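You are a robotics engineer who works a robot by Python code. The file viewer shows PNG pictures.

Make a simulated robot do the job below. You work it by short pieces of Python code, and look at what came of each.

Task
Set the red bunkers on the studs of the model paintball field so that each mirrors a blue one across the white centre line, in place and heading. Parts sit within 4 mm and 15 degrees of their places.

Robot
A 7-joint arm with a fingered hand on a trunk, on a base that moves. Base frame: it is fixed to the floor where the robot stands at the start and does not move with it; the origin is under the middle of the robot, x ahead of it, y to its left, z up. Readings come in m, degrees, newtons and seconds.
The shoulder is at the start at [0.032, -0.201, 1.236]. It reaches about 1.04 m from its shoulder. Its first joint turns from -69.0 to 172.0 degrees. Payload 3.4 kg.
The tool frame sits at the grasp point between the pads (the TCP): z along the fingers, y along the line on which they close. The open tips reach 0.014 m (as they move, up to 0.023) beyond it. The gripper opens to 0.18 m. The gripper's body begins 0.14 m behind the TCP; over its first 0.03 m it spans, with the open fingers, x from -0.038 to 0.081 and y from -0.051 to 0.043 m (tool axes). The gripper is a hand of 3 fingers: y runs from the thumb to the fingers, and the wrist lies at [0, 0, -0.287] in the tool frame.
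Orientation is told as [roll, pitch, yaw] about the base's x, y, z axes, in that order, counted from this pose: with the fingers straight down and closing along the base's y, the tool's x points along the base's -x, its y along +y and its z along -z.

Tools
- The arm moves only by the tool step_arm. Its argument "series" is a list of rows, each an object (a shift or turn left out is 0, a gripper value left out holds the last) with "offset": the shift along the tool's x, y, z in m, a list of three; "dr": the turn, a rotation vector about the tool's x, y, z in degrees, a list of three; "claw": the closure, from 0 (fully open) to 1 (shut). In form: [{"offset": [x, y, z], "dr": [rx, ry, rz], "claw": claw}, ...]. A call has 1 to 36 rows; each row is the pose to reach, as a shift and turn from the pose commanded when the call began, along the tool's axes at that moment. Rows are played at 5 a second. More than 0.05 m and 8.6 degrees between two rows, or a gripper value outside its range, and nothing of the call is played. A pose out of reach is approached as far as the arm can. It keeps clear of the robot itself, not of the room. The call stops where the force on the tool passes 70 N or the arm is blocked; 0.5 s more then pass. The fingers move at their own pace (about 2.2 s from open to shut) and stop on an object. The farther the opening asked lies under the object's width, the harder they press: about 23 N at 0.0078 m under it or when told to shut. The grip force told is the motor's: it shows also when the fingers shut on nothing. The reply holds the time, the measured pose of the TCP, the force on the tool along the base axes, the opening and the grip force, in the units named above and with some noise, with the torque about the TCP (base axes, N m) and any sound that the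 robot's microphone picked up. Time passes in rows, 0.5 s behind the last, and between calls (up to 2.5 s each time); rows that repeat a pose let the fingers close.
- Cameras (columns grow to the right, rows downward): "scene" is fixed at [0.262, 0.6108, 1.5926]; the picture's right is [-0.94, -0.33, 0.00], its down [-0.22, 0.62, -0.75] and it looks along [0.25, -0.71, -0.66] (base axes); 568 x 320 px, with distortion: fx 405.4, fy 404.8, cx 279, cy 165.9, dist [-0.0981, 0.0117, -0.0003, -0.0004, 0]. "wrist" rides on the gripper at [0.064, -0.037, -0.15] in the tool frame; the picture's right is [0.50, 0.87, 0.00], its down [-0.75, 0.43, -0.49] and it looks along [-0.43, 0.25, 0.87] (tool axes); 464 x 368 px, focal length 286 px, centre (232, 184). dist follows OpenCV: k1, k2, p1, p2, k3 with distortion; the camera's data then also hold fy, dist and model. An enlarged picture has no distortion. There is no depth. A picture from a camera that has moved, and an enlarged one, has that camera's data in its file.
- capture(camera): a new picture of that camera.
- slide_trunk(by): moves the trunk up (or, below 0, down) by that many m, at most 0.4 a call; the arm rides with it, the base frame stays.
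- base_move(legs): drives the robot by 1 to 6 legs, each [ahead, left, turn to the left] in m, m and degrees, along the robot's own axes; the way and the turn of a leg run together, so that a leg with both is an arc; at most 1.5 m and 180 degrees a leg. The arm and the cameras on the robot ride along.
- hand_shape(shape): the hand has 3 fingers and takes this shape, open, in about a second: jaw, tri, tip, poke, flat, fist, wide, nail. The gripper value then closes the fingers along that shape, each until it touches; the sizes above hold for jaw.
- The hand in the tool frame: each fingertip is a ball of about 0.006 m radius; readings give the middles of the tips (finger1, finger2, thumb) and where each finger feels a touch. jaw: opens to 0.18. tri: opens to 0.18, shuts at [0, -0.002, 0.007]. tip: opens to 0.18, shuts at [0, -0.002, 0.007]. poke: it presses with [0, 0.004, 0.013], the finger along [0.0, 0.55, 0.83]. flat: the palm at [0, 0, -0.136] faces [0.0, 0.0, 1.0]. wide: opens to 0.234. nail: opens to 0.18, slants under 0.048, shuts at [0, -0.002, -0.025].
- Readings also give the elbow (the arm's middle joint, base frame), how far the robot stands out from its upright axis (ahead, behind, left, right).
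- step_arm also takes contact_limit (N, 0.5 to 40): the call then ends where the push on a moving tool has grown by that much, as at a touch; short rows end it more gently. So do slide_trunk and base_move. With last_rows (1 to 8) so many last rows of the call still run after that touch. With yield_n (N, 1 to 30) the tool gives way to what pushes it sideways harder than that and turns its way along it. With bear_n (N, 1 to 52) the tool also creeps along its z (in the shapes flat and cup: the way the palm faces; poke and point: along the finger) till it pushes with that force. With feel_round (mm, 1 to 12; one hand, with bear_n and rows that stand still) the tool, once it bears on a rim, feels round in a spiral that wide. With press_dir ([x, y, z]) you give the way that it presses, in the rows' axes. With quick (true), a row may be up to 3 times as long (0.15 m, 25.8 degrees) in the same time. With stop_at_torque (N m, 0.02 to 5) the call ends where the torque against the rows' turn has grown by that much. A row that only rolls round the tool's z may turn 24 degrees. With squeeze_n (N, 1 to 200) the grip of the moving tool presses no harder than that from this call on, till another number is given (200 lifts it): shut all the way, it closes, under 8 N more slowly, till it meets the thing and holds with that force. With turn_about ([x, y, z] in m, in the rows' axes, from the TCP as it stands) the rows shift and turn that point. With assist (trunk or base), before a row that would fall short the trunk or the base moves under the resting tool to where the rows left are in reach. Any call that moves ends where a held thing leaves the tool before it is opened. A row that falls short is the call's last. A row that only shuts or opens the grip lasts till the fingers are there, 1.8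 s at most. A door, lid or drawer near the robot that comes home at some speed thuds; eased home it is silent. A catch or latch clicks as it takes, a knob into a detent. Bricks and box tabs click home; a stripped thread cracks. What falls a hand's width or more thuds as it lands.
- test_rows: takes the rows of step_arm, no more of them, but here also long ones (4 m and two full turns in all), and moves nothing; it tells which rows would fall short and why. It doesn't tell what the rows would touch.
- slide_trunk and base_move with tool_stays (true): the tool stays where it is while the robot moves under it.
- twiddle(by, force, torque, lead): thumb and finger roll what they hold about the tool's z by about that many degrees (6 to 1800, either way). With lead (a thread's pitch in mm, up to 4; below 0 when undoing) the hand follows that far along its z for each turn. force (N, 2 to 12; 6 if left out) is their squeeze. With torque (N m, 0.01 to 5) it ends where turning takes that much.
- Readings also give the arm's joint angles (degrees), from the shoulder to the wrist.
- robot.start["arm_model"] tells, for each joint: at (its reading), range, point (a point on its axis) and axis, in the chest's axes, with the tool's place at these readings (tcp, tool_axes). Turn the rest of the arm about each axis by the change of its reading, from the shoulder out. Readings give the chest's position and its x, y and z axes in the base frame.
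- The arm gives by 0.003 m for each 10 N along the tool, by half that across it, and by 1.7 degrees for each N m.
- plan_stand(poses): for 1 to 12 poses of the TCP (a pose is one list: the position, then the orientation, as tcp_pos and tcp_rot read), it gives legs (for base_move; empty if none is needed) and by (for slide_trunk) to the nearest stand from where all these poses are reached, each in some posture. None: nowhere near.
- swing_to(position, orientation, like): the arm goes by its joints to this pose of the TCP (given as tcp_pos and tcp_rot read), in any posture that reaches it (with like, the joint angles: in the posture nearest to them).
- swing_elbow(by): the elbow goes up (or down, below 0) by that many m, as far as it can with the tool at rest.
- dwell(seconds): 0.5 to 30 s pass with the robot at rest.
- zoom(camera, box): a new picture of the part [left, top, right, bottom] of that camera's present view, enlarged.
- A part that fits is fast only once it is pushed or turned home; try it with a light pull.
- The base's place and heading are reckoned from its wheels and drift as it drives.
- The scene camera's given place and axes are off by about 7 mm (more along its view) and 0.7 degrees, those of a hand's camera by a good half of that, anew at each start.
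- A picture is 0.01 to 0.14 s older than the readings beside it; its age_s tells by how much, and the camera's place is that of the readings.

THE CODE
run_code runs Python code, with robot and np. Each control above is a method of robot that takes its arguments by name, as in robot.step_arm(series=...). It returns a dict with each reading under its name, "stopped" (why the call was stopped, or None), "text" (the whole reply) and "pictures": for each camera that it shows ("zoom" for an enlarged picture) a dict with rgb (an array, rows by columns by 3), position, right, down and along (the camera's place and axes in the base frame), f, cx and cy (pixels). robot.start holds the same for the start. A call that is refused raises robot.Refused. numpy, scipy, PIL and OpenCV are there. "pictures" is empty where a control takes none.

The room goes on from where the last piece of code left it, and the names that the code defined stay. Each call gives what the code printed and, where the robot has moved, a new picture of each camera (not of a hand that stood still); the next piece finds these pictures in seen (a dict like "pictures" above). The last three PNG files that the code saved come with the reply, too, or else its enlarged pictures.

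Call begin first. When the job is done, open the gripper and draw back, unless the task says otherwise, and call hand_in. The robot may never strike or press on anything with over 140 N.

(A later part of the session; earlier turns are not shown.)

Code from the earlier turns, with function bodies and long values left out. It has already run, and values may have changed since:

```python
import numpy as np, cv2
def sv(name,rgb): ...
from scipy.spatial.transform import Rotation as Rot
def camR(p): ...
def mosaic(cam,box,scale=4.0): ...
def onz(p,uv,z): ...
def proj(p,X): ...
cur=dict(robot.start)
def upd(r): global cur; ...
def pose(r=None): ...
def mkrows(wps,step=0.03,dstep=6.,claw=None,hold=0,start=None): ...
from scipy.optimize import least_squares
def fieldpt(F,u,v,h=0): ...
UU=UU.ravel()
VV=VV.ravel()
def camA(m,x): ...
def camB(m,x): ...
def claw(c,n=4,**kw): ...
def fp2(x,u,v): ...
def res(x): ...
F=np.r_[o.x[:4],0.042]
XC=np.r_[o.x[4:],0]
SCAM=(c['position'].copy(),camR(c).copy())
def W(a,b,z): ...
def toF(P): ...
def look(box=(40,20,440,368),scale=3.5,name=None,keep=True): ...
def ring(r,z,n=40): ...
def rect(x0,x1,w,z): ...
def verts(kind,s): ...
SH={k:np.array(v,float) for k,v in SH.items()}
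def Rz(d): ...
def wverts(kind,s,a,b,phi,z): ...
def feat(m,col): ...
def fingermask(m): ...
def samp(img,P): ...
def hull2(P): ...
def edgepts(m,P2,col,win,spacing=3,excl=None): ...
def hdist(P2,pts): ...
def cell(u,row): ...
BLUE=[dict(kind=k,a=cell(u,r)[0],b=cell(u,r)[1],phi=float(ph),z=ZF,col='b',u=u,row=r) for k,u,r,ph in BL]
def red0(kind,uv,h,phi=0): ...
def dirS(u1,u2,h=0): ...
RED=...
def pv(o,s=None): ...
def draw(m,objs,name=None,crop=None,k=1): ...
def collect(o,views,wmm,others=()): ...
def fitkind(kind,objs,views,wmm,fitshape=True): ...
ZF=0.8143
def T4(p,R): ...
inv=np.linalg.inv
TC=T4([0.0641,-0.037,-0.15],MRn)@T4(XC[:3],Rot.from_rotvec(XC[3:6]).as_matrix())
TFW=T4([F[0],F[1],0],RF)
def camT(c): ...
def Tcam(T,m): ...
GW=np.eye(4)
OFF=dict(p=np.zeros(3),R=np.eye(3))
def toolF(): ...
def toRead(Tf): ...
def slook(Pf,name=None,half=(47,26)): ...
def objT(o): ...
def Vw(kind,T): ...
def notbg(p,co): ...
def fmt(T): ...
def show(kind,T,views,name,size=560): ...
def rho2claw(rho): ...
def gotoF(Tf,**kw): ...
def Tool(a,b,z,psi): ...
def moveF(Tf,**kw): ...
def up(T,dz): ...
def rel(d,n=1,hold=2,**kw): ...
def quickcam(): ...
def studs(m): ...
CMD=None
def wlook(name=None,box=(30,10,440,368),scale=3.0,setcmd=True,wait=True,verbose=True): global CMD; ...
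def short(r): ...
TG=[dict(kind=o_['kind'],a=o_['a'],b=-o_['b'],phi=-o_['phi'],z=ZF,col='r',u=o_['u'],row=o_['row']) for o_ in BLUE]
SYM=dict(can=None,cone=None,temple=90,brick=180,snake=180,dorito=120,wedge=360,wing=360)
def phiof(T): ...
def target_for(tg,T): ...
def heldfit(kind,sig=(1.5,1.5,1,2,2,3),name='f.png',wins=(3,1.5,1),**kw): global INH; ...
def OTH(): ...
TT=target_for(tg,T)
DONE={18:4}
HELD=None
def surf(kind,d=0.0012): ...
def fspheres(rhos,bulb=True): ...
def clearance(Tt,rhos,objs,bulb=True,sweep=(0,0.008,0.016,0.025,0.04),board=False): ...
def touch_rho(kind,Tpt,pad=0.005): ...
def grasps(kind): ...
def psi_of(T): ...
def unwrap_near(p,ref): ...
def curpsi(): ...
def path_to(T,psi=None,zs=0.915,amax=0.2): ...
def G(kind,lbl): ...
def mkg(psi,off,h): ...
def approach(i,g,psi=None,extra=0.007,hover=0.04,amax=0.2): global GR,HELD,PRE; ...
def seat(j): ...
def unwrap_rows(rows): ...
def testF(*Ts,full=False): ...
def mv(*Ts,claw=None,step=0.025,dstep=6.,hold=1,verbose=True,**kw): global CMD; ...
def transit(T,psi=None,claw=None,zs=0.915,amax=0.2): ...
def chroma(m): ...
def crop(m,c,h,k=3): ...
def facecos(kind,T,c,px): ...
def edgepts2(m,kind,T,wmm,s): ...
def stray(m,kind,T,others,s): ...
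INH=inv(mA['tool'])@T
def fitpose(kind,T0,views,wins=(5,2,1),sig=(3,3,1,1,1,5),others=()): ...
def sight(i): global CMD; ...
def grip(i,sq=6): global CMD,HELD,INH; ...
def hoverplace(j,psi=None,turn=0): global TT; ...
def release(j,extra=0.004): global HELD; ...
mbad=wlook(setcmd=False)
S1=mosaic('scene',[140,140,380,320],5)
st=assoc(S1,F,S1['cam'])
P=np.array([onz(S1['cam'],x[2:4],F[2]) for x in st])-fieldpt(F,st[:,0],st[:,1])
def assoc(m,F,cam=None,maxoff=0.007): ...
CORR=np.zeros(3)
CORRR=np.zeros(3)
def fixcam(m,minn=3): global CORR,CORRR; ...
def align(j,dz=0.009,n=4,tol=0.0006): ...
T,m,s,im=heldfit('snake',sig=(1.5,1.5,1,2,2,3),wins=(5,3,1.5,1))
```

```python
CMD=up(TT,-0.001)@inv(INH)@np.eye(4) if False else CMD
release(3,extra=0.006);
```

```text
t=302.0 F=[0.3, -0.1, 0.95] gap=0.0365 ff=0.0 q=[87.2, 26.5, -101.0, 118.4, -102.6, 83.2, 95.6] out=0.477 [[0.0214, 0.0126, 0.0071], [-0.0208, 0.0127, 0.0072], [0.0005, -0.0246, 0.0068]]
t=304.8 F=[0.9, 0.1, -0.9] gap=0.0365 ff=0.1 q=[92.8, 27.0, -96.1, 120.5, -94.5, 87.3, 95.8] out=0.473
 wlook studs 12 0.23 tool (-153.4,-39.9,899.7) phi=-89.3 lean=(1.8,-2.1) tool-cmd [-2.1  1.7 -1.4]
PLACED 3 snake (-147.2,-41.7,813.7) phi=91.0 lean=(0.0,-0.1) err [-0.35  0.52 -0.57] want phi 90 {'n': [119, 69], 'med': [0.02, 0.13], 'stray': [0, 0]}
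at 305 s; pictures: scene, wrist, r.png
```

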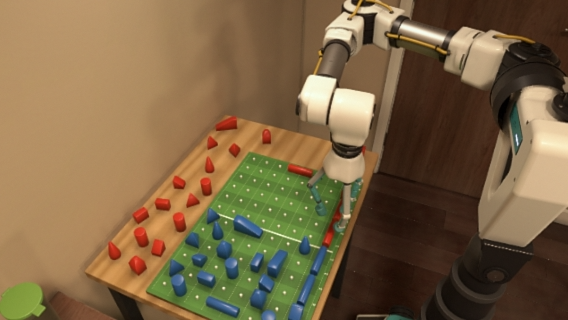

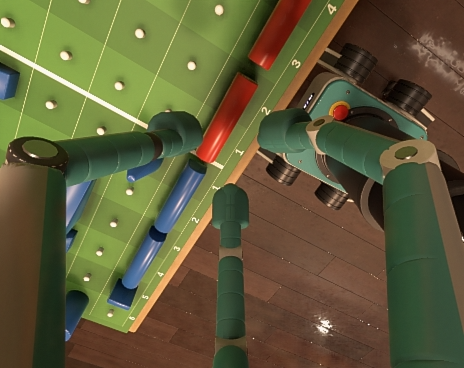

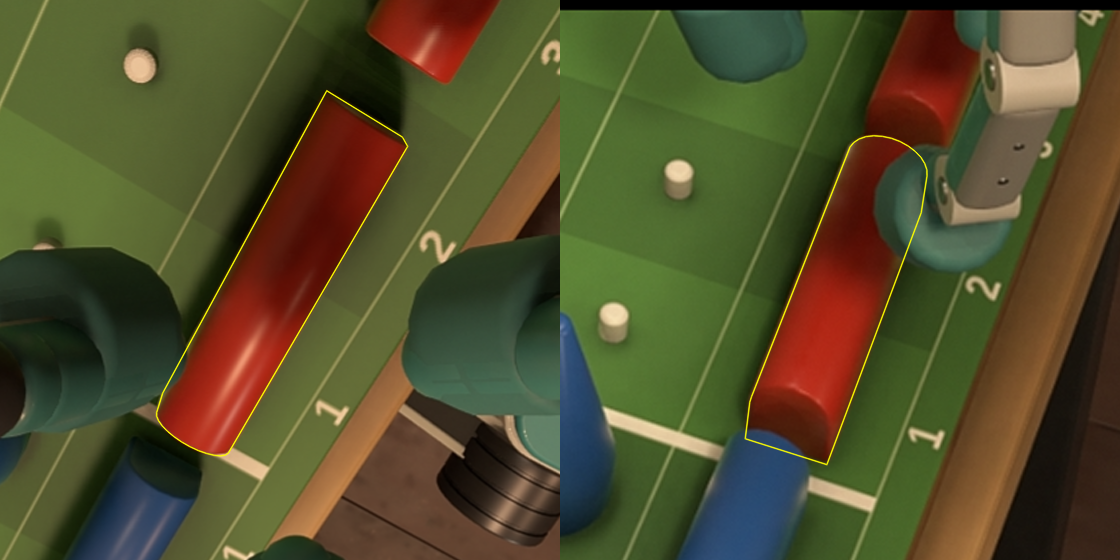

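```python
LASTFIX=CMD.copy()
def fixcam(m,minn=3,T0=None):
    global CORR,CORRR
    Tr=GW@camT(camA(m,XC)); Tp=T4(Tr[:3,3]+CORR,Rot.from_rotvec(CORRR).as_matrix()@Tr[:3,:3])
    if CMD is not None:
        Tc=TFW@CMD@TC; w=min(0.7,0.1+np.linalg.norm((TFW@LASTFIX@TC-Tc)[:3,3])/0.2)
        if np.linalg.norm((Tc-Tp)[:3,3])>0.006: print('!! camera off command',np.round((Tp-Tc)[:3,3]*1000,1)); w=1
        Tp[:3,3]=w*Tp[:3,3]+(1-w)*Tc[:3,3]
        Tp[:3,:3]=Rot.from_rotvec(Rot.from_matrix(Tp[:3,:3]@Tc[:3,:3].T).as_rotvec()*max(w,0.5)).as_matrix()@Tc[:3,:3]
    c0=Tcam(Tp,m); s=assoc(m,F,c0); c=c0; m['pnp_err']=None
    while len(s)>=minn:
        Gd=fieldpt(F,s[:,0],s[:,1])
        f=lambda x:np.r_[(proj(camA(c0,np.r_[x,0]),Gd)-s[:,2:4]).ravel(),x[:3]/0.0015*0.4,x[3:]/0.003*0.4]
        o=least_squares(f,np.zeros(6),x_scale=1e-3)
        e=np.linalg.norm(o.fun[:-6].reshape(-1,2),axis=1)
        if e.max()>1.3: s=np.delete(s,e.argmax(),0); continue
        if np.linalg.norm(o.x[:3])<0.007 and np.linalg.norm(o.x[3:])<0.02:
            c=camA(c0,np.r_[o.x,0]); m['pnp_err']=round(float(np.sqrt(np.mean(o.fun[:-6]**2))),2)
            CORR=0.5*CORR+0.5*(c['position']-Tr[:3,3]); CORRR=0.5*CORRR+0.5*Rot.from_matrix(camR(c)@Tr[:3,:3].T).as_rotvec()
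        else: print('!! PnP rejected',o.x)
        break
    if m['pnp_err'] is None: s=s[:0]
    m['st']=s; m['cam']=Tcam(camT(c),m); m['cam0']=c0
    return m
def wlook(name=None,box=(0,0,464,368),scale=3.0,setcmd=True,wait=True,verbose=True):
    global CMD,LASTFIX
    if wait: upd(robot.dwell(seconds=0.5))
    m=mosaic('wrist',list(box),scale); m['tcp']=pose(); m['gap']=0; m['tips']=np.array(cur['fingertips']); m['q']=cur['joint angles']
    m['rgbf']=[m['rgb'][...,c].astype(np.float32) for c in range(3)]
    fixcam(m)
    Tt=camT(m['cam'])@inv(TC); Tr=GW@T4(*pose())
    OFF['p']=Tt[:3,3]-Tr[:3,3]; OFF['R']=Tt[:3,:3]@Tr[:3,:3].T
    m['tool']=inv(TFW)@Tt
    if verbose: print(' wlook studs',len(m['st']),m['pnp_err'],'tool',fmt(m['tool']),'tool-cmd',None if CMD is None else np.round((m['tool'][:3,3]-CMD[:3,3])*1000,1))
    if setcmd: CMD=m['tool'].copy(); LASTFIX=CMD.copy()
    if name: sv(name,m['rgb'])
    return m
def mv(*Ts,claw=None,step=0.025,dstep=6.,hold=1,verbose=True,**kw):
    global CMD
    S=CMD.copy()
    rows=mkrows([(T[:3,3],T[:3,:3]) for T in Ts],step,dstep,claw,hold,start=(S[:3,3],S[:3,:3]))
    rowT=[S@T4(r_['offset'],Rot.from_rotvec(r_['dr'],degrees=True).as_matrix()) for r_ in rows]
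    while rowT:
        B=CMD.copy(); rr=[]; seg=[B]
        while rowT and len(rr)<36:
            D=inv(B)@rowT[0]; rv=Rot.from_matrix(D[:3,:3]).as_rotvec(degrees=True)
            if np.linalg.norm(rv)>140: break
            last=rowT.pop(0); seg.append(last); row={'offset':[float(x) for x in D[:3,3]],'dr':[float(x) for x in rv]}
            if claw is not None: row['claw']=float(claw)
            rr.append(row)
        r=upd(robot.step_arm(series=rr,**kw))
        if r['stopped'] or 'short' in r['text'] or 'bear_n' in kw:
            if 'short' in r['text']: print(r['text'])
            CMD=toolF()
            if r['stopped'] and 'row\'s line' in r['stopped']:
                best=None
                for A_,B_ in zip(seg[:-1],seg[1:]):
                    d=B_[:3,3]-A_[:3,3]; f=np.clip((CMD[:3,3]-A_[:3,3])@d/max(d@d,1e-12),0,1); q=A_[:3,3]+f*d; e=np.linalg.norm(q-CMD[:3,3])
                    if best is None or e<best[0]: best=(e,T4(q,B_[:3,:3]))
                if best[0]<0.004 and np.linalg.norm(Rot.from_matrix(best[1][:3,:3].T@CMD[:3,:3]).as_rotvec())<0.02: CMD=best[1]
            break
        CMD=last.copy()
    e=toolF()[:3,3]-CMD[:3,3]
    if np.linalg.norm(e)>0.006: print('!! off command by',np.round(e*1000,1), r['text'])
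    if verbose or r['stopped']: print(short(r)[:170])
    return r
def seat(j):
    tg=TG[j]; dz=(CMD@INH)[2,3]-ZF
    r=mv(up(CMD,-dz-0.002),step=0.001,contact_limit=3)
    T,m,s,im=heldfit(tg['kind'],name='p.png',sig=(1,1,1.5,1.5,1.5,2),wins=(3,1.5,1))
    e=T[:3,3]-TT[:3,3]; print('  seat err',np.round(e*1000,2),short(cur))
    return e[2]<0.0015 and np.hypot(e[0],e[1])<0.0018
approach(5,mkg(180,(-5,5.8),15),psi=183,extra=0.008)
grip(5)
hoverplace(1,psi=0)
```

```text
pick 5 wing psi -177 rho [19.8 19.8 21.4] clear (0.03, None) (0.03, None)
t=309.2 F=[-0.6, 0.2, 0.2] gap=0.0459 ff=0.0 q=[92.9, 86.0, -94.2, 120.7, -92.4, 87.2, -55.7] out=0.451
t=310.6 F=[0.2, -0.2, 0.2] gap=0.0459 ff=0.0 q=[87.7, 85.1, -96.9, 119.7, -96.8, 80.5, -55.3] out=0.454
 wlook studs 0 None tool (-119.7,-388.6,864.1) phi=3.1 lean=(-0.0,-0.2) tool-cmd [-0.1 -1.4  0.2]
 seen (wrist only) (-115.0,-381.1,801.9) phi=3.3 lean=(0.0,0.0) -> (-114.8,-379.7,801.9) phi=3.1 lean=(-0.0,0.0) {'n': [150], 'med': [0.04], 'stray': [0]}
t=314.0 F=[-0.1, -0.7, -1.0] gap=0.0459 ff=0.0 q=[83.5, 83.2, -98.8, 118.0, -100.1, 75.4, -54.2] out=0.458
t=316.3 F=[-0.03, -0.15, 0.08] gap=0.0262 ff=5.7 q=[83.5, 83.3, -98.9, 118.0, -100.1, 75.4, -54.2] out=0.458 [[0.0109, 0.0074, 0.0057], [-0.0111, 0.009, 0.006], [-0.0001, -0.0216, 0.0077]] ['touch: [[0.011, 0.0033, 0.0061], [-0.01, 0.0038, 0.0065], [0.0006, -0.0175, 0.0078]]']
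 wlook studs 0 None tool (-119.5,-387.3,824.1) phi=3.3 lean=(-0.0,-0.2) tool-cmd [ 0.1 -0.1  0.2]
 gripped (-115.0,-381.1,801.9) phi=3.3 lean=(0.0,0.0) -> (-116.1,-379.5,802.1) phi=2.7 lean=(-0.1,0.4) {'n': [105], 'med': [0.04], 'stray': [0]}
t=318.5 F=[1.4, -0.3, 0.0] gap=0.026 ff=6.0 q=[86.0, 84.6, -95.4, 119.7, -97.1, 80.4, -54.7] out=0.455
[[0.0097, 0.0087, 0.0063], [-0.01, 0.0097, 0.0061], [-0.0001, -0.0216, 0.0065]]
place 1 wing 4.5 1 psi 1 clear (np.float64(-0.0062033537691762), ('b', 'wing', 4.5, 1)) (np.float64(-0.0010455521498083029), ('b', 'wing', 4.5, 1))
t=325.8 F=[0.5, 0.1, 0.2] gap=0.0253 ff=5.6 q=[91.8, 21.9, -91.5, 83.3, -91.1, 88.4, 153.3] out=0.654
t=326.6 F=[0.1, -0.5, -0.5] gap=0.0253 ff=6.1 q=[90.0, 22.0, -92.3, 83.2, -92.6, 86.6, 153.2] out=0.653
 wlook studs 15 0.38 tool (46.9,-10.5,891.3) phi=-178.9 lean=(0.3,-0.3) tool-cmd [1. 3. 0.]
 held (43.3,-18.2,869.3) phi=-179.5 lean=(-0.2,0.1) -> (43.2,-17.7,869.3) phi=-179.7 lean=(-0.1,-0.3) {'n': [72, 112], 'med': [0.1, 0.18], 'stray': [0, 0]}
t=329.3 F=[-0.5, 0.6, -0.7] gap=0.0253 ff=5.4 q=[86.8, 21.9, -94.0, 82.6, -95.4, 83.6, 153.5] out=0.652
 wlook studs 13 0.5 tool (45.0,-14.1,845.7) phi=-179.4 lean=(0.3,-0.7) tool-cmd [-0.9 -0.2  0.4]
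 held (41.3,-21.5,823.7) phi=179.8 lean=(-0.2,0.1) -> (41.4,-21.3,823.5) phi=179.3 lean=(0.1,0.0) {'n': [88, 98], 'med': [0.09, 0.11], 'stray': [0, 0]}
  err [-0.78 -0.08  9.24] -0.7
 wlook studs 12 0.49 tool (45.8,-13.1,845.3) phi=-178.9 lean=(0.3,-0.6) tool-cmd [ 0.2  0.9 -0.1]
 held (42.2,-20.3,823.2) phi=179.8 lean=(0.1,-0.0) -> (42.1,-20.4,823.2) phi=-179.7 lean=(0.2,-0.1) {'n': [87, 99], 'med': [0.08, 0.1], 'stray': [0, 0]}
  err [-0.07  0.84  8.91] 0.3
 wlook studs 12 0.4 tool (45.8,-14.3,845.1) phi=-178.9 lean=(0.4,-0.7) tool-cmd [ 0.  -0.4 -0.3]
 held (42.2,-21.6,823.0) phi=-179.7 lean=(0.1,-0.1) -> (42.2,-21.5,823.0) phi=-179.6 lean=(0.2,-0.2) {'n': [88, 99], 'med': [0.07, 0.09], 'stray': [0, 0]}
  err [ 0.01 -0.35  8.71] 0.4
at 333 s; pictures: scene, wrist, a.png, g.png, h.png
```

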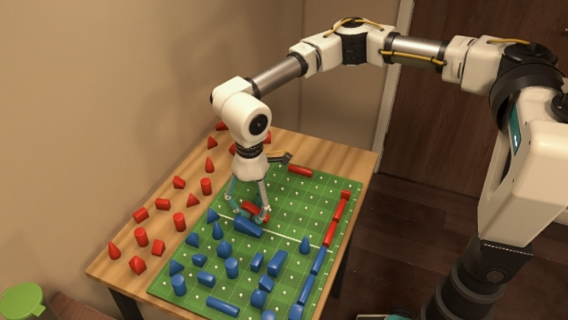

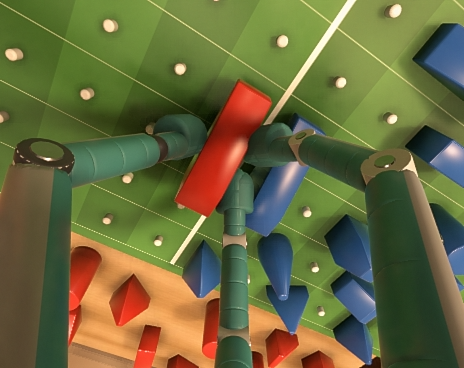

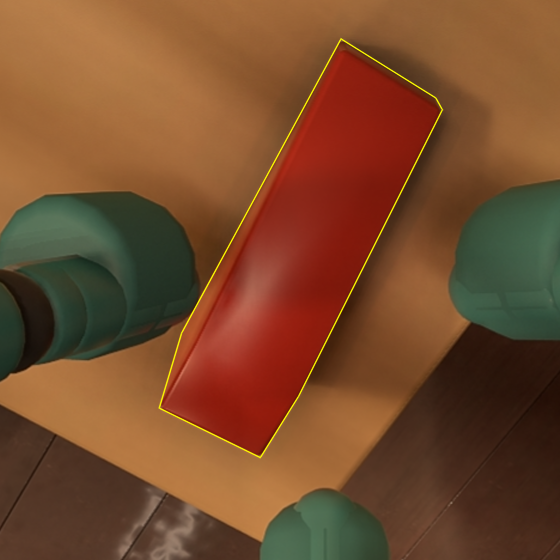

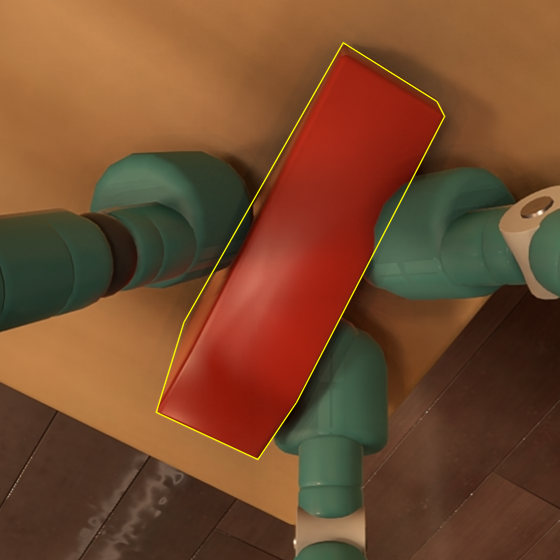

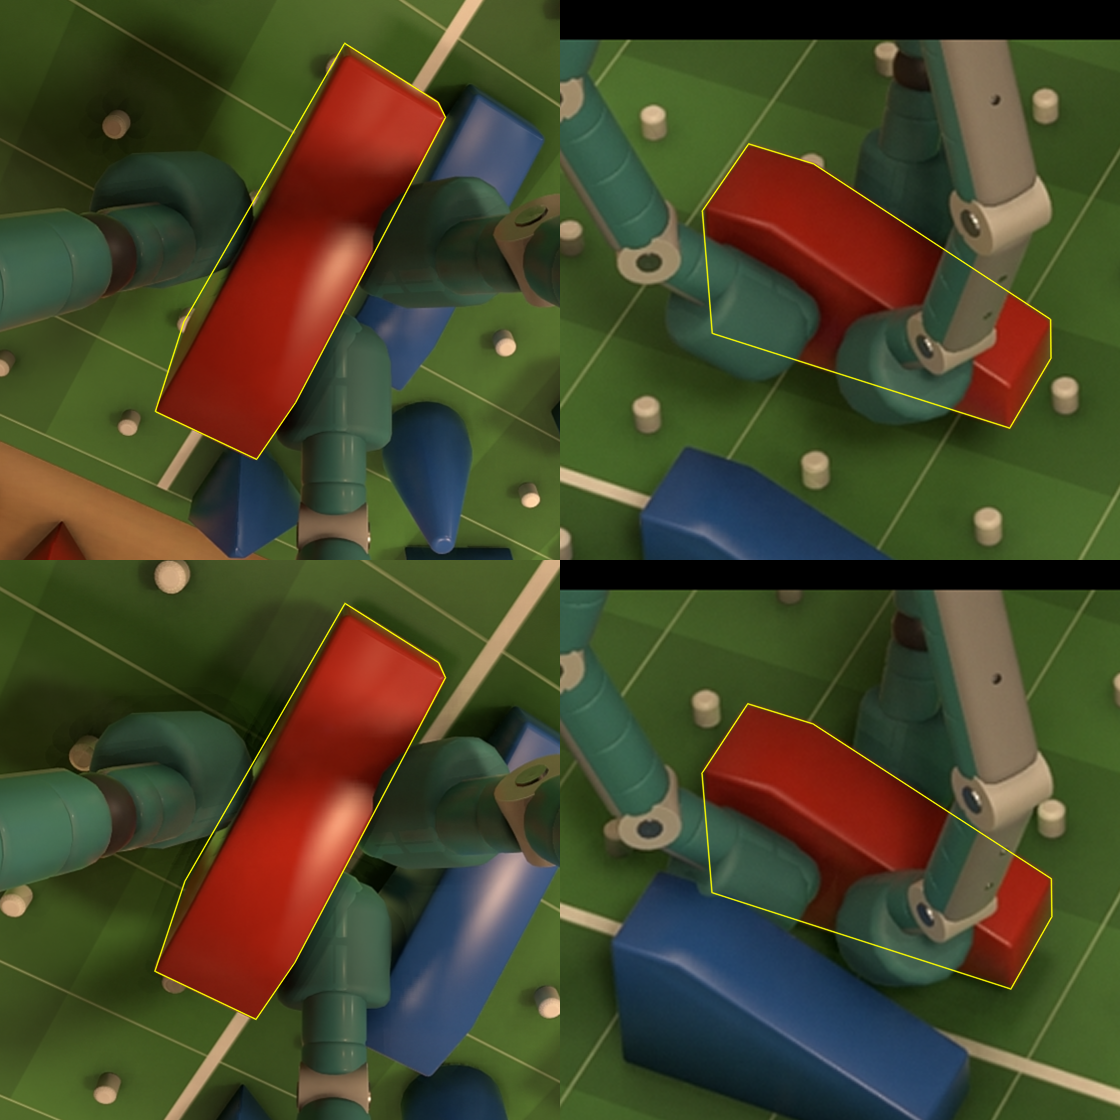

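```python
def release(j,extra=0.004,shift=None):
    global HELD
    tg=TG[j]; i=HELD
    rh=touch_rho(tg['kind'],inv(INH)).max()
    r=claw(rho2claw(rh+extra),4); print(short(r),r['fingertips'],[l for l in r['text'].split('\n') if l.startswith('touch')])
    if shift is not None: mv(CMD@T4(shift,np.eye(3)),step=0.001,verbose=False)
    mv(up(CMD,0.012),step=0.003,hold=0,verbose=False); mv(up(CMD,0.06),step=0.012)
    m=wlook(); s=slook(TT[:3,3])
    T,info=fitpose(tg['kind'],TT,[m,s],sig=(2,2,1.5,1,1,4),wins=(4,2,1),others=OTH())
    print('PLACED',j,tg['kind'],fmt(T),'err',np.round((T[:3,3]-TT[:3,3])*1000,2),'want phi',round(phiof(TT)),info)
    RED[i].update(a=T[0,3],b=T[1,3],phi=phiof(T),z=ZF,u=tg['u'],row=tg['row']); DONE[j]=i; HELD=None
    return show(tg['kind'],T,[m,s],'r.png')
print(touch_rho('wing',inv(INH)))
if seat(1):
    print(cur['text'])
    release(1,extra=0.001,shift=[0,-0.0015,0])
```

```text
[0.0174 0.0168 0.0228]
t=335.7 F=[-0.2, -1.4, 0.5] gap=0.0256 ff=6.2 q=[85.8, 21.9, -94.3, 82.0, -96.1, 82.6, 152.6] out=0.654 STOP: stopped in row 12: the force on the tool changed by as much 
 wlook studs 12 0.44 tool (46.7,-15.3,836.2) phi=-179.0 lean=(0.3,-0.5) tool-cmd [ 0.9 -0.9 -1.1]
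 held (43.0,-22.4,814.0) phi=-179.7 lean=(0.2,-0.4) -> (42.9,-22.3,814.3) phi=179.5 lean=(0.1,-1.0) {'n': [83, 118], 'med': [0.07, 0.12], 'stray': [0, 0]}
  seat err [ 0.75 -1.13  0.04] t=336.2 F=[-1.1, -1.32, 0.58] gap=0.0256 ff=6.0 q=[85.8, 21.9, -94.3, 82.0, -96.1, 82.6, 152.6] out=0.654
time: 336.2
tcp_pos: [0.5479, 0.0028, 0.8376]
tcp_rot: [-0.4, -0.3, -1.8]
force: [-0.7, -1.5, 1.0]
mean force: [-1.1, -1.32, 0.58]
moment: [0.04, -0.04, -0.04]
finger_gap: 0.0256
finger_force: 6.0
shape: jaw
fingertips: [[0.0089, 0.0097, 0.0047], [-0.0094, 0.0077, 0.0047], [-0.0001, -0.0216, 0.0065]]
touch: [[0.0087, 0.0043, 0.0059], [-0.0154, 0.011, -0.0002], [0.0004, -0.0178, 0.0073]]
joint angles: [85.8, 21.9, -94.3, 82.0, -96.1, 82.6, 152.6]
elbow: [0.4, -0.3152, 1.1782]
trunk travel left (down, up): [-0.332, 0.211]
robot x, y, heading: [0.0026, -0.0004, 0.2]
stands out: [0.654, 0.255, 0.238, 0.392]
chest position: [0.0183, -0.004, 1.2254]
chest axes: [[0.9987, 0.0002, -0.0511], [0.0, 1.0, 0.0032], [0.0511, -0.0032, 0.9987]]
t=338.1 F=[-1.37, -1.94, 1.42] gap=0.0316 ff=0.1 q=[85.8, 22.0, -94.3, 82.1, -96.1, 82.6, 152.7] out=0.653 [[0.0132, 0.0108, 0.0059], [-0.0145, 0.0102, 0.005], [-0.0004, -0.0234, 0.0077]] ['touch: [-, [-0.03, 0.0229, -0.0115], -]']
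t=342.5 F=[-0.4, -0.3, -0.2] gap=0.0354 ff=0.0 q=[91.0, 22.8, -91.2, 84.0, -92.0, 88.4, 153.0] out=0.653
 wlook studs 18 0.38 tool (46.7,-16.8,908.5) phi=-178.9 lean=(0.3,-0.6) tool-cmd [ 0.  -0.   0.3]
PLACED 1 wing (42.7,-21.8,814.0) phi=179.9 lean=(0.0,0.0) err [ 0.57 -0.58 -0.35] want phi -180 {'n': [146, 205], 'med': [0.02, 0.12], 'stray': [0, 0]}
at 343 s; pictures: scene, wrist, p.png, r.png
```

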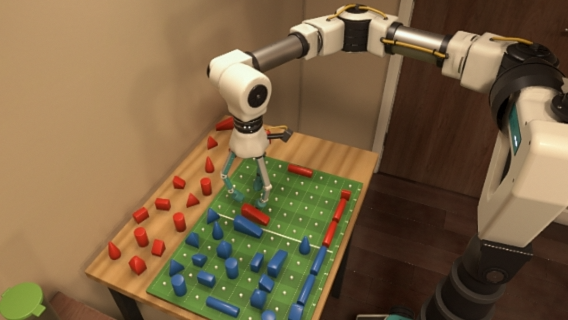

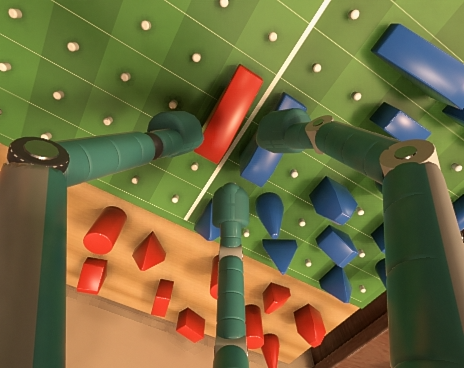

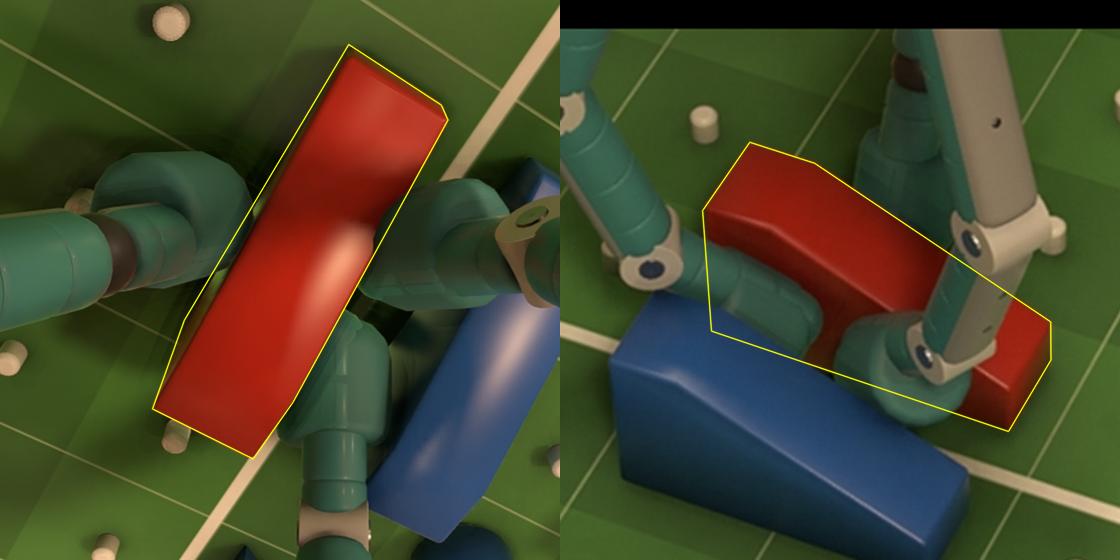

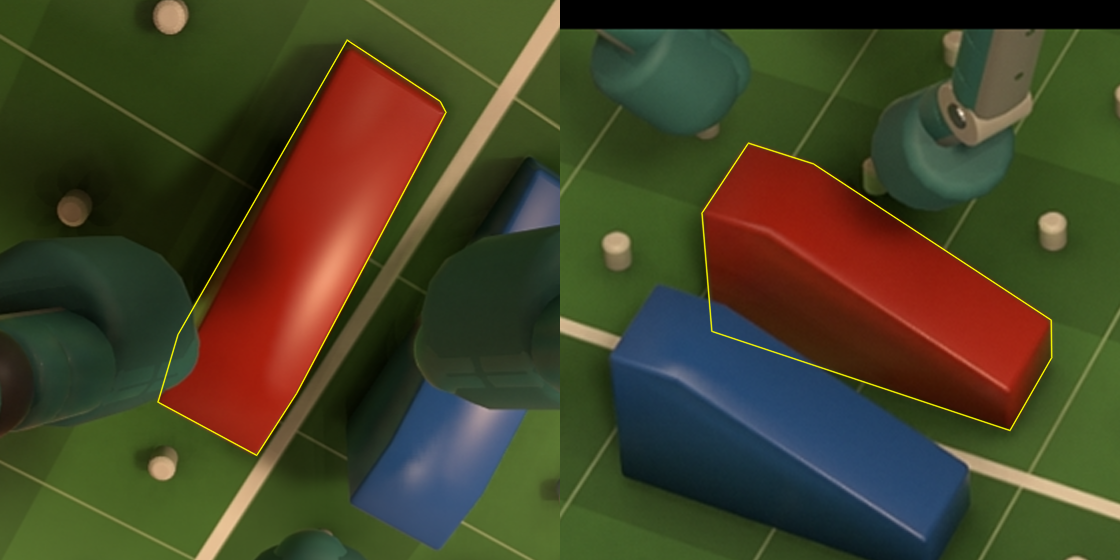

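```python
def checkblue(views,idx):
    for i in idx:
        o=dict(BLUE[i]); x=np.zeros(3)
        for w in (3,1.5):
            obs=collect(o,views,w,[q for k,q in enumerate(BLUE) if k!=i]+RED)
            if not obs: break
            f=lambda x:np.r_[np.concatenate([hdist(proj(c,wverts(o['kind'],SH[o['kind']],x[0],x[1],x[2]*1000,ZF)),p)*s for c,p,s in obs]),(x[2]*1000-BLUE[i]['phi'])*0.05]
            x=least_squares(f,[o['a'],o['b'],o['phi']/1000],x_scale=1e-3,loss='cauchy',f_scale=0.3).x; o['a'],o['b'],o['phi']=x[0],x[1],x[2]*1000
        print('blue',i,o['kind'],o['u'],o['row'],'d mm',np.round([(o['a']-BLUE[i]['a'])*1000,(o['b']-BLUE[i]['b'])*1000],1),'dphi',round(o['phi']-BLUE[i]['phi'],1),[len(p) for c,p,s in obs])
s=slook([BLUE[1]['a'],BLUE[1]['b'],0.83]); checkblue([s],[1])
mv(up(CMD,0.03)); upd(robot.hand_shape(shape='tri')); claw(rho2claw(0.022),5)
approach(8,mkg(30,(0,0),20),psi=32,extra=0.010)
grip(8)
m=wlook(setcmd=False); T,info=fitpose('dorito',m['tool']@INH,[m,slook(CMD[:3,3])],sig=(1,1,1,3,3,3),wins=(3,1.5,1),others=OTH()); print(fmt(m['tool']@INH),fmt(T),info); show('dorito',T,[m],'h.png');
```

```text
blue 1 wing 4.5 1 d mm [ 0.1 -0.4] dphi 0.1 [144]
t=343.8 F=[-0.4, 0.0, 0.1] gap=0.0354 ff=0.0 q=[93.1, 22.9, -89.9, 84.2, -90.3, 90.7, 153.0] out=0.652
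pick 8 dorito psi 32 rho [13. 13. 13.] clear (np.float64(0.003916809790485736), 'board') (np.float64(0.012855045439217998), 'board')
t=351.3 F=[-0.3, -0.2, -0.2] gap=0.0342 ff=0.1 q=[90.8, 32.1, -89.1, 50.3, -91.3, 88.8, 79.4] out=0.77
t=352.6 F=[-0.4, -0.4, 0.3] gap=0.0342 ff=0.1 q=[87.2, 31.3, -89.5, 48.8, -92.1, 85.1, 78.7] out=0.772
 wlook studs 4 0.15 tool (219.9,-248.5,868.1) phi=-148.4 lean=(0.0,0.0) tool-cmd [-0.5 -0.3 -0.8]
 seen (wrist only) (220.5,-248.3,801.9) phi=1.9 lean=(0.0,0.0) -> (220.5,-248.1,801.9) phi=1.5 lean=(0.0,0.0) {'n': [46], 'med': [0.06], 'stray': [3]}
t=356.1 F=[-0.5, 0.1, -0.4] gap=0.0342 ff=0.0 q=[84.1, 30.3, -89.8, 46.6, -92.6, 81.9, 77.2] out=0.773
t=358.8 F=[-0.05, -0.1, 0.06] gap=0.0139 ff=5.7 q=[84.1, 30.3, -89.8, 46.6, -92.7, 81.8, 77.2] out=0.773 [[0.0115, 0.0072, 0.007], [-0.0116, 0.0065, 0.0065], [0.0004, -0.0098, 0.0065]] ['touch: [[0.0074, 0.0046, 0.0087], [-0.0077, 0.0046, 0.0083], [-0.0001, -0.0062, 0.0083]]']
 wlook studs 4 0.09 tool (220.6,-248.4,828.4) phi=-147.9 lean=(-0.0,0.0) tool-cmd [ 0.1 -0.1 -0.5]
 gripped (220.5,-248.3,801.9) phi=1.9 lean=(0.0,0.0) -> (220.3,-247.4,801.4) phi=2.5 lean=(0.0,0.2) {'n': [39], 'med': [0.04], 'stray': [16]}
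t=361.1 F=[0.5, -0.5, 0.6] gap=0.0139 ff=5.8 q=[86.9, 31.2, -89.3, 48.7, -92.3, 85.0, 78.2] out=0.772
[[0.0115, 0.0072, 0.007], [-0.0116, 0.0065, 0.0065], [0.0004, -0.0098, 0.0065]]
 wlook studs 3 0.07 tool (219.9,-248.4,865.9) phi=-148.0 lean=(0.0,0.0) tool-cmd [-0.6 -0.1 -1. ]
(219.6,-247.4,839.0) phi=2.4 lean=(-0.0,0.2) (219.3,-248.0,839.6) phi=1.7 lean=(-0.0,0.7) {'n': [46, 58], 'med': [0.05, 0.14], 'stray': [0, 0]}
at 362 s; pictures: scene, wrist, a.png, g.png, h.png
```

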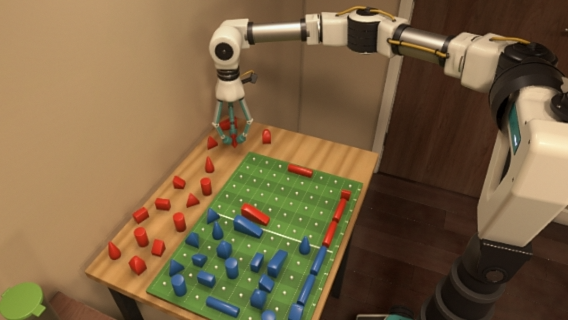

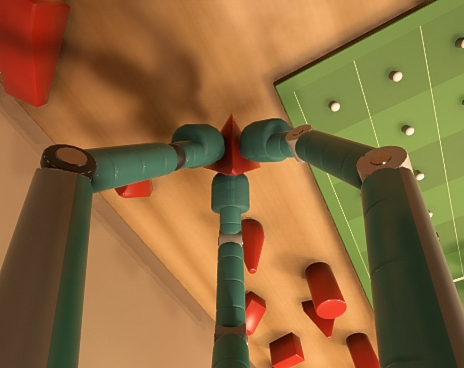

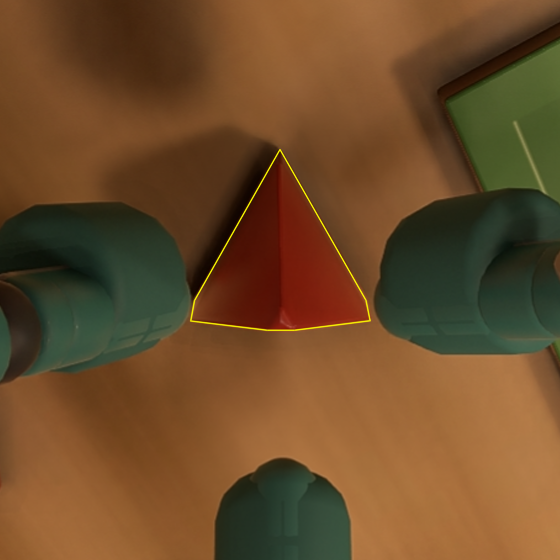

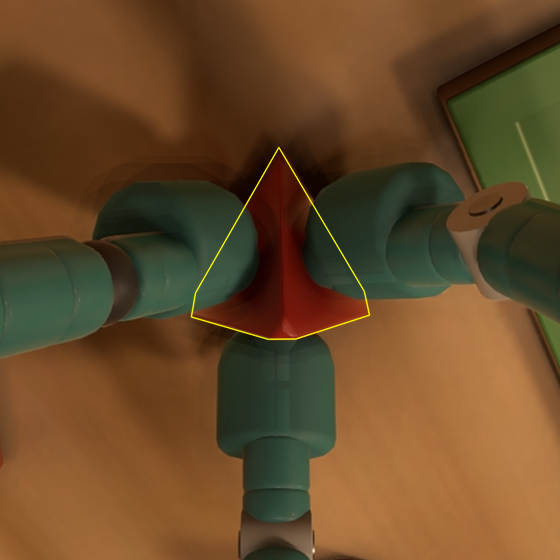

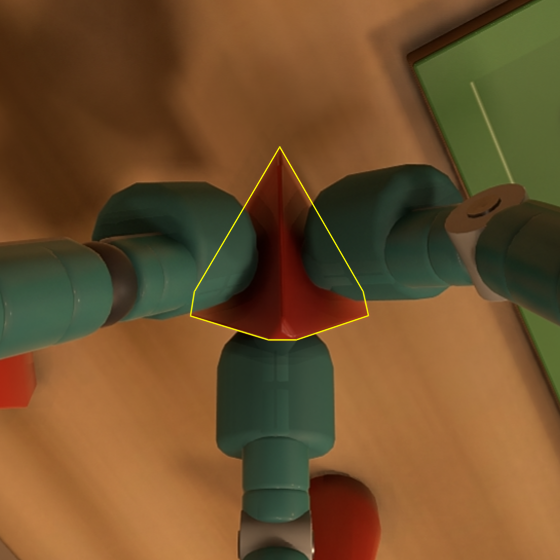

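```python
hoverplace(0,psi=60,turn=120)
print(touch_rho('dorito',inv(INH)), clearance(TT@inv(INH),[0.0135]*3,BLUE),clearance(TT@inv(INH),[0.016]*3,BLUE))
```

```text
place 0 dorito 7 1 psi 60 clear (np.float64(-0.0012274156595127646), ('b', 'dorito', 7, 1)) (np.float64(0.007339982515850917), ('b', 'dorito', 7, 1))
t=364.5 F=[-0.8, 0.6, -0.6] gap=0.014 ff=6.3 q=[90.8, 16.6, -89.9, 60.6, -91.2, 88.5, 77.3] out=0.742
t=365.4 F=[0.2, 0.0, 0.1] gap=0.014 ff=6.1 q=[89.4, 16.4, -90.3, 60.3, -91.9, 87.2, 77.2] out=0.743
 wlook studs 9 0.15 tool (146.3,-22.2,896.4) phi=-120.5 lean=(0.0,0.6) tool-cmd [-1.6 -0.2  0.2]
 held (145.6,-21.2,869.5) phi=29.9 lean=(-0.1,-0.4) -> (145.6,-22.0,870.3) phi=29.9 lean=(0.1,0.1) {'n': [36, 33], 'med': [0.09, 0.17], 'stray': [0, 0]}
t=368.2 F=[-0.3, -0.3, -0.3] gap=0.0129 ff=6.0 q=[86.1, 15.6, -91.4, 58.5, -93.5, 83.8, 75.9] out=0.745
 wlook studs 4 0.07 tool (147.6,-20.6,849.2) phi=-120.0 lean=(0.0,0.6) tool-cmd [-0.2  0.8 -0.2]
 held (147.0,-20.5,823.1) phi=30.4 lean=(0.1,0.0) -> (147.5,-20.6,823.0) phi=29.8 lean=(-0.1,-0.4) {'n': [27, 22], 'med': [0.15, 0.14], 'stray': [0, 0]}
  err [0.4  0.58 8.66] -0.2
 wlook studs 5 0.08 tool (147.6,-20.9,849.8) phi=-120.0 lean=(0.0,0.1) tool-cmd [0.3 0.1 0.2]
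 held (147.5,-21.1,823.5) phi=29.9 lean=(-0.1,0.0) -> (147.5,-21.1,823.5) phi=29.8 lean=(-0.0,-0.2) {'n': [30, 21], 'med': [0.11, 0.21], 'stray': [0, 0]}
  err [0.31 0.06 9.18] -0.2
[0.0134 0.0128 0.0132] (np.float64(0.001097163164366522), ('b', 'dorito', 7, 1)) (np.float64(-0.0010397476243740253), ('b', 'dorito', 7, 1))
at 371 s; pictures: scene, wrist, h.png
```

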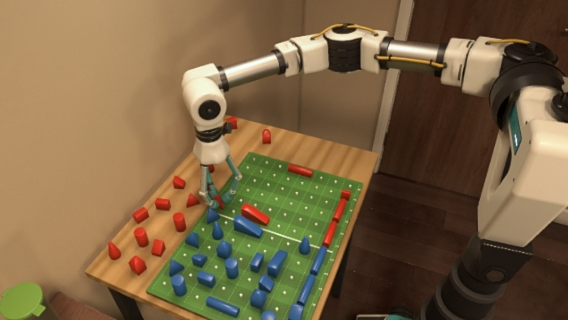

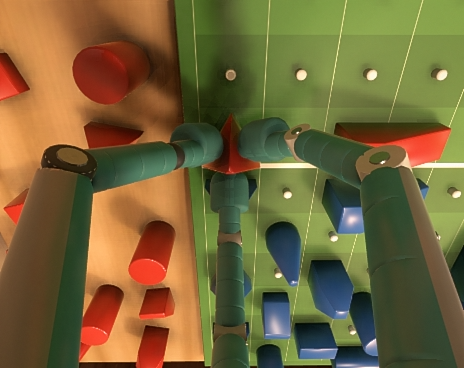

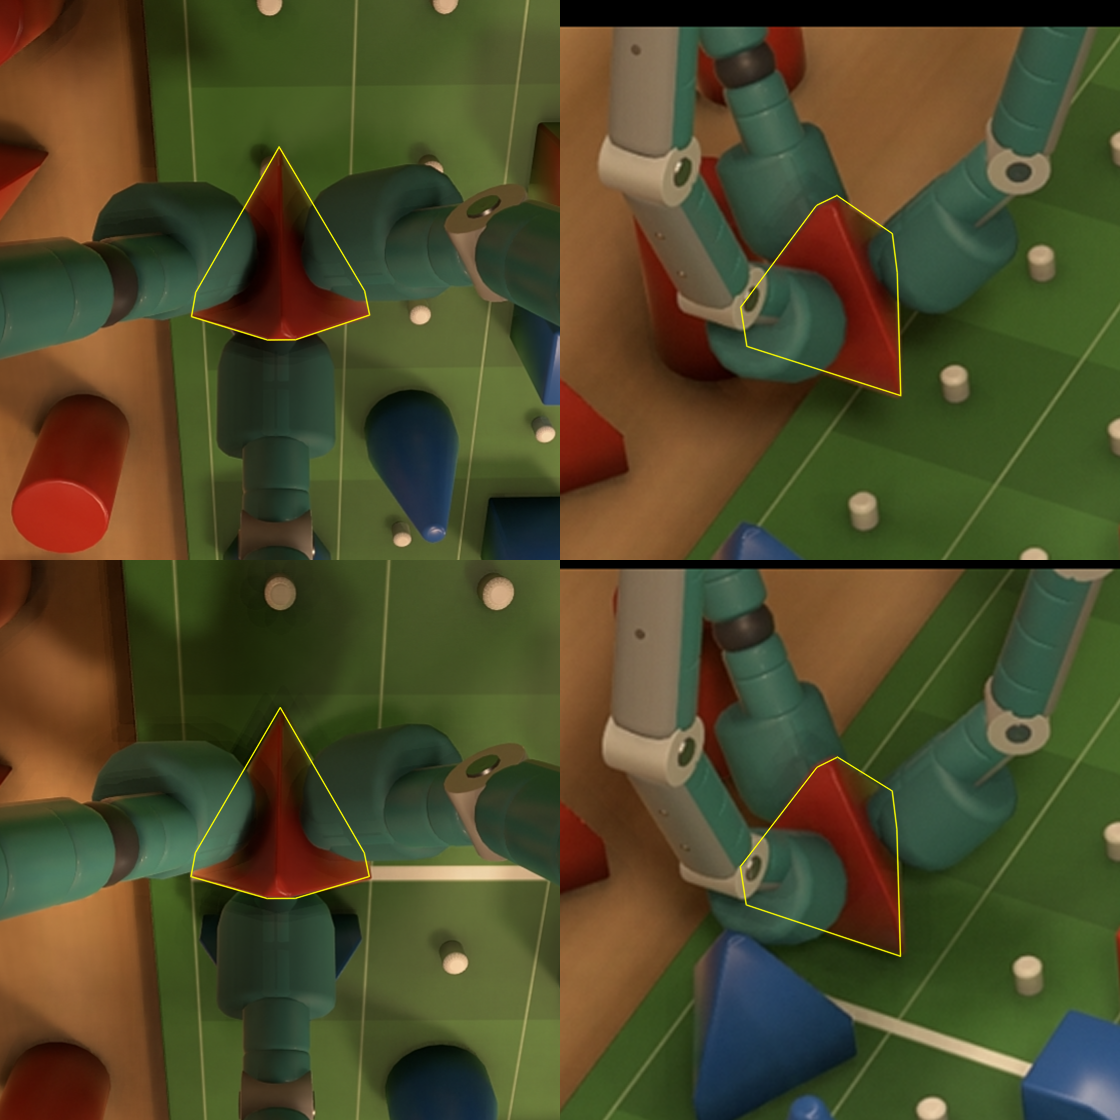

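```python
if seat(0):
    print([l for l in cur['text'].split('\n') if l.startswith('touch')])
    release(0,extra=0.0015)
    checkblue([slook([BLUE[0]['a'],BLUE[0]['b'],0.83])],[0])
```

```text
t=373.6 F=[0.6, 0.5, 1.9] gap=0.0113 ff=6.3 q=[85.4, 15.2, -91.9, 58.0, -94.1, 83.0, 75.9] out=0.744 STOP: stopped in row 13: the force on the tool changed by as much as 
 wlook studs 4 0.03 tool (147.5,-21.3,840.8) phi=-120.0 lean=(0.1,0.2) tool-cmd [-0.  -0.4  0.5]
 held (147.4,-21.5,814.5) phi=29.8 lean=(-0.1,-0.2) -> (147.4,-21.4,814.3) phi=30.4 lean=(-0.4,0.3) {'n': [28, 42], 'med': [0.11, 0.11], 'stray': [0, 0]}
  seat err [ 0.28 -0.16  0.01] t=374.2 F=[0.18, 0.35, 1.34] gap=0.0113 ff=6.0 q=[85.4, 15.3, -91.9, 58.0, -94.1, 83.0, 75.9] out=0.744
['touch: [[0.0066, 0.0038, 0.0071], [-0.0081, 0.004, 0.0078], [0.0005, -0.0068, 0.0085]]']
t=375.9 F=[-0.19, -0.23, 0.51] gap=0.0168 ff=0.1 q=[85.4, 15.2, -91.9, 57.8, -94.1, 83.0, 75.7] out=0.745 [[0.0119, 0.0067, 0.0074], [-0.0141, 0.007, 0.0061], [0.0002, -0.014, 0.0066]] ['touch: [-, [-0.0357, 0.0208, -0.0109], -]']
t=378.8 F=[0.0, 0.0, -0.6] gap=0.0178 ff=0.0 q=[90.6, 16.0, -89.8, 59.9, -91.7, 88.6, 76.7] out=0.743
 wlook studs 11 0.17 tool (148.1,-21.2,912.6) phi=-120.0 lean=(0.1,0.2) tool-cmd [ 0.6  0.1 -0.2]
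PLACED 0 dorito (147.5,-21.1,814.7) phi=29.9 lean=(-0.5,0.2) err [0.33 0.11 0.37] want phi 30 {'n': [36, 94], 'med': [0.04, 0.12], 'stray': [0, 0]}
blue 0 dorito 7 1 d mm [-0.  -0.3] dphi -0.5 [86]
at 379 s; pictures: scene, wrist, p.png, r.png
```

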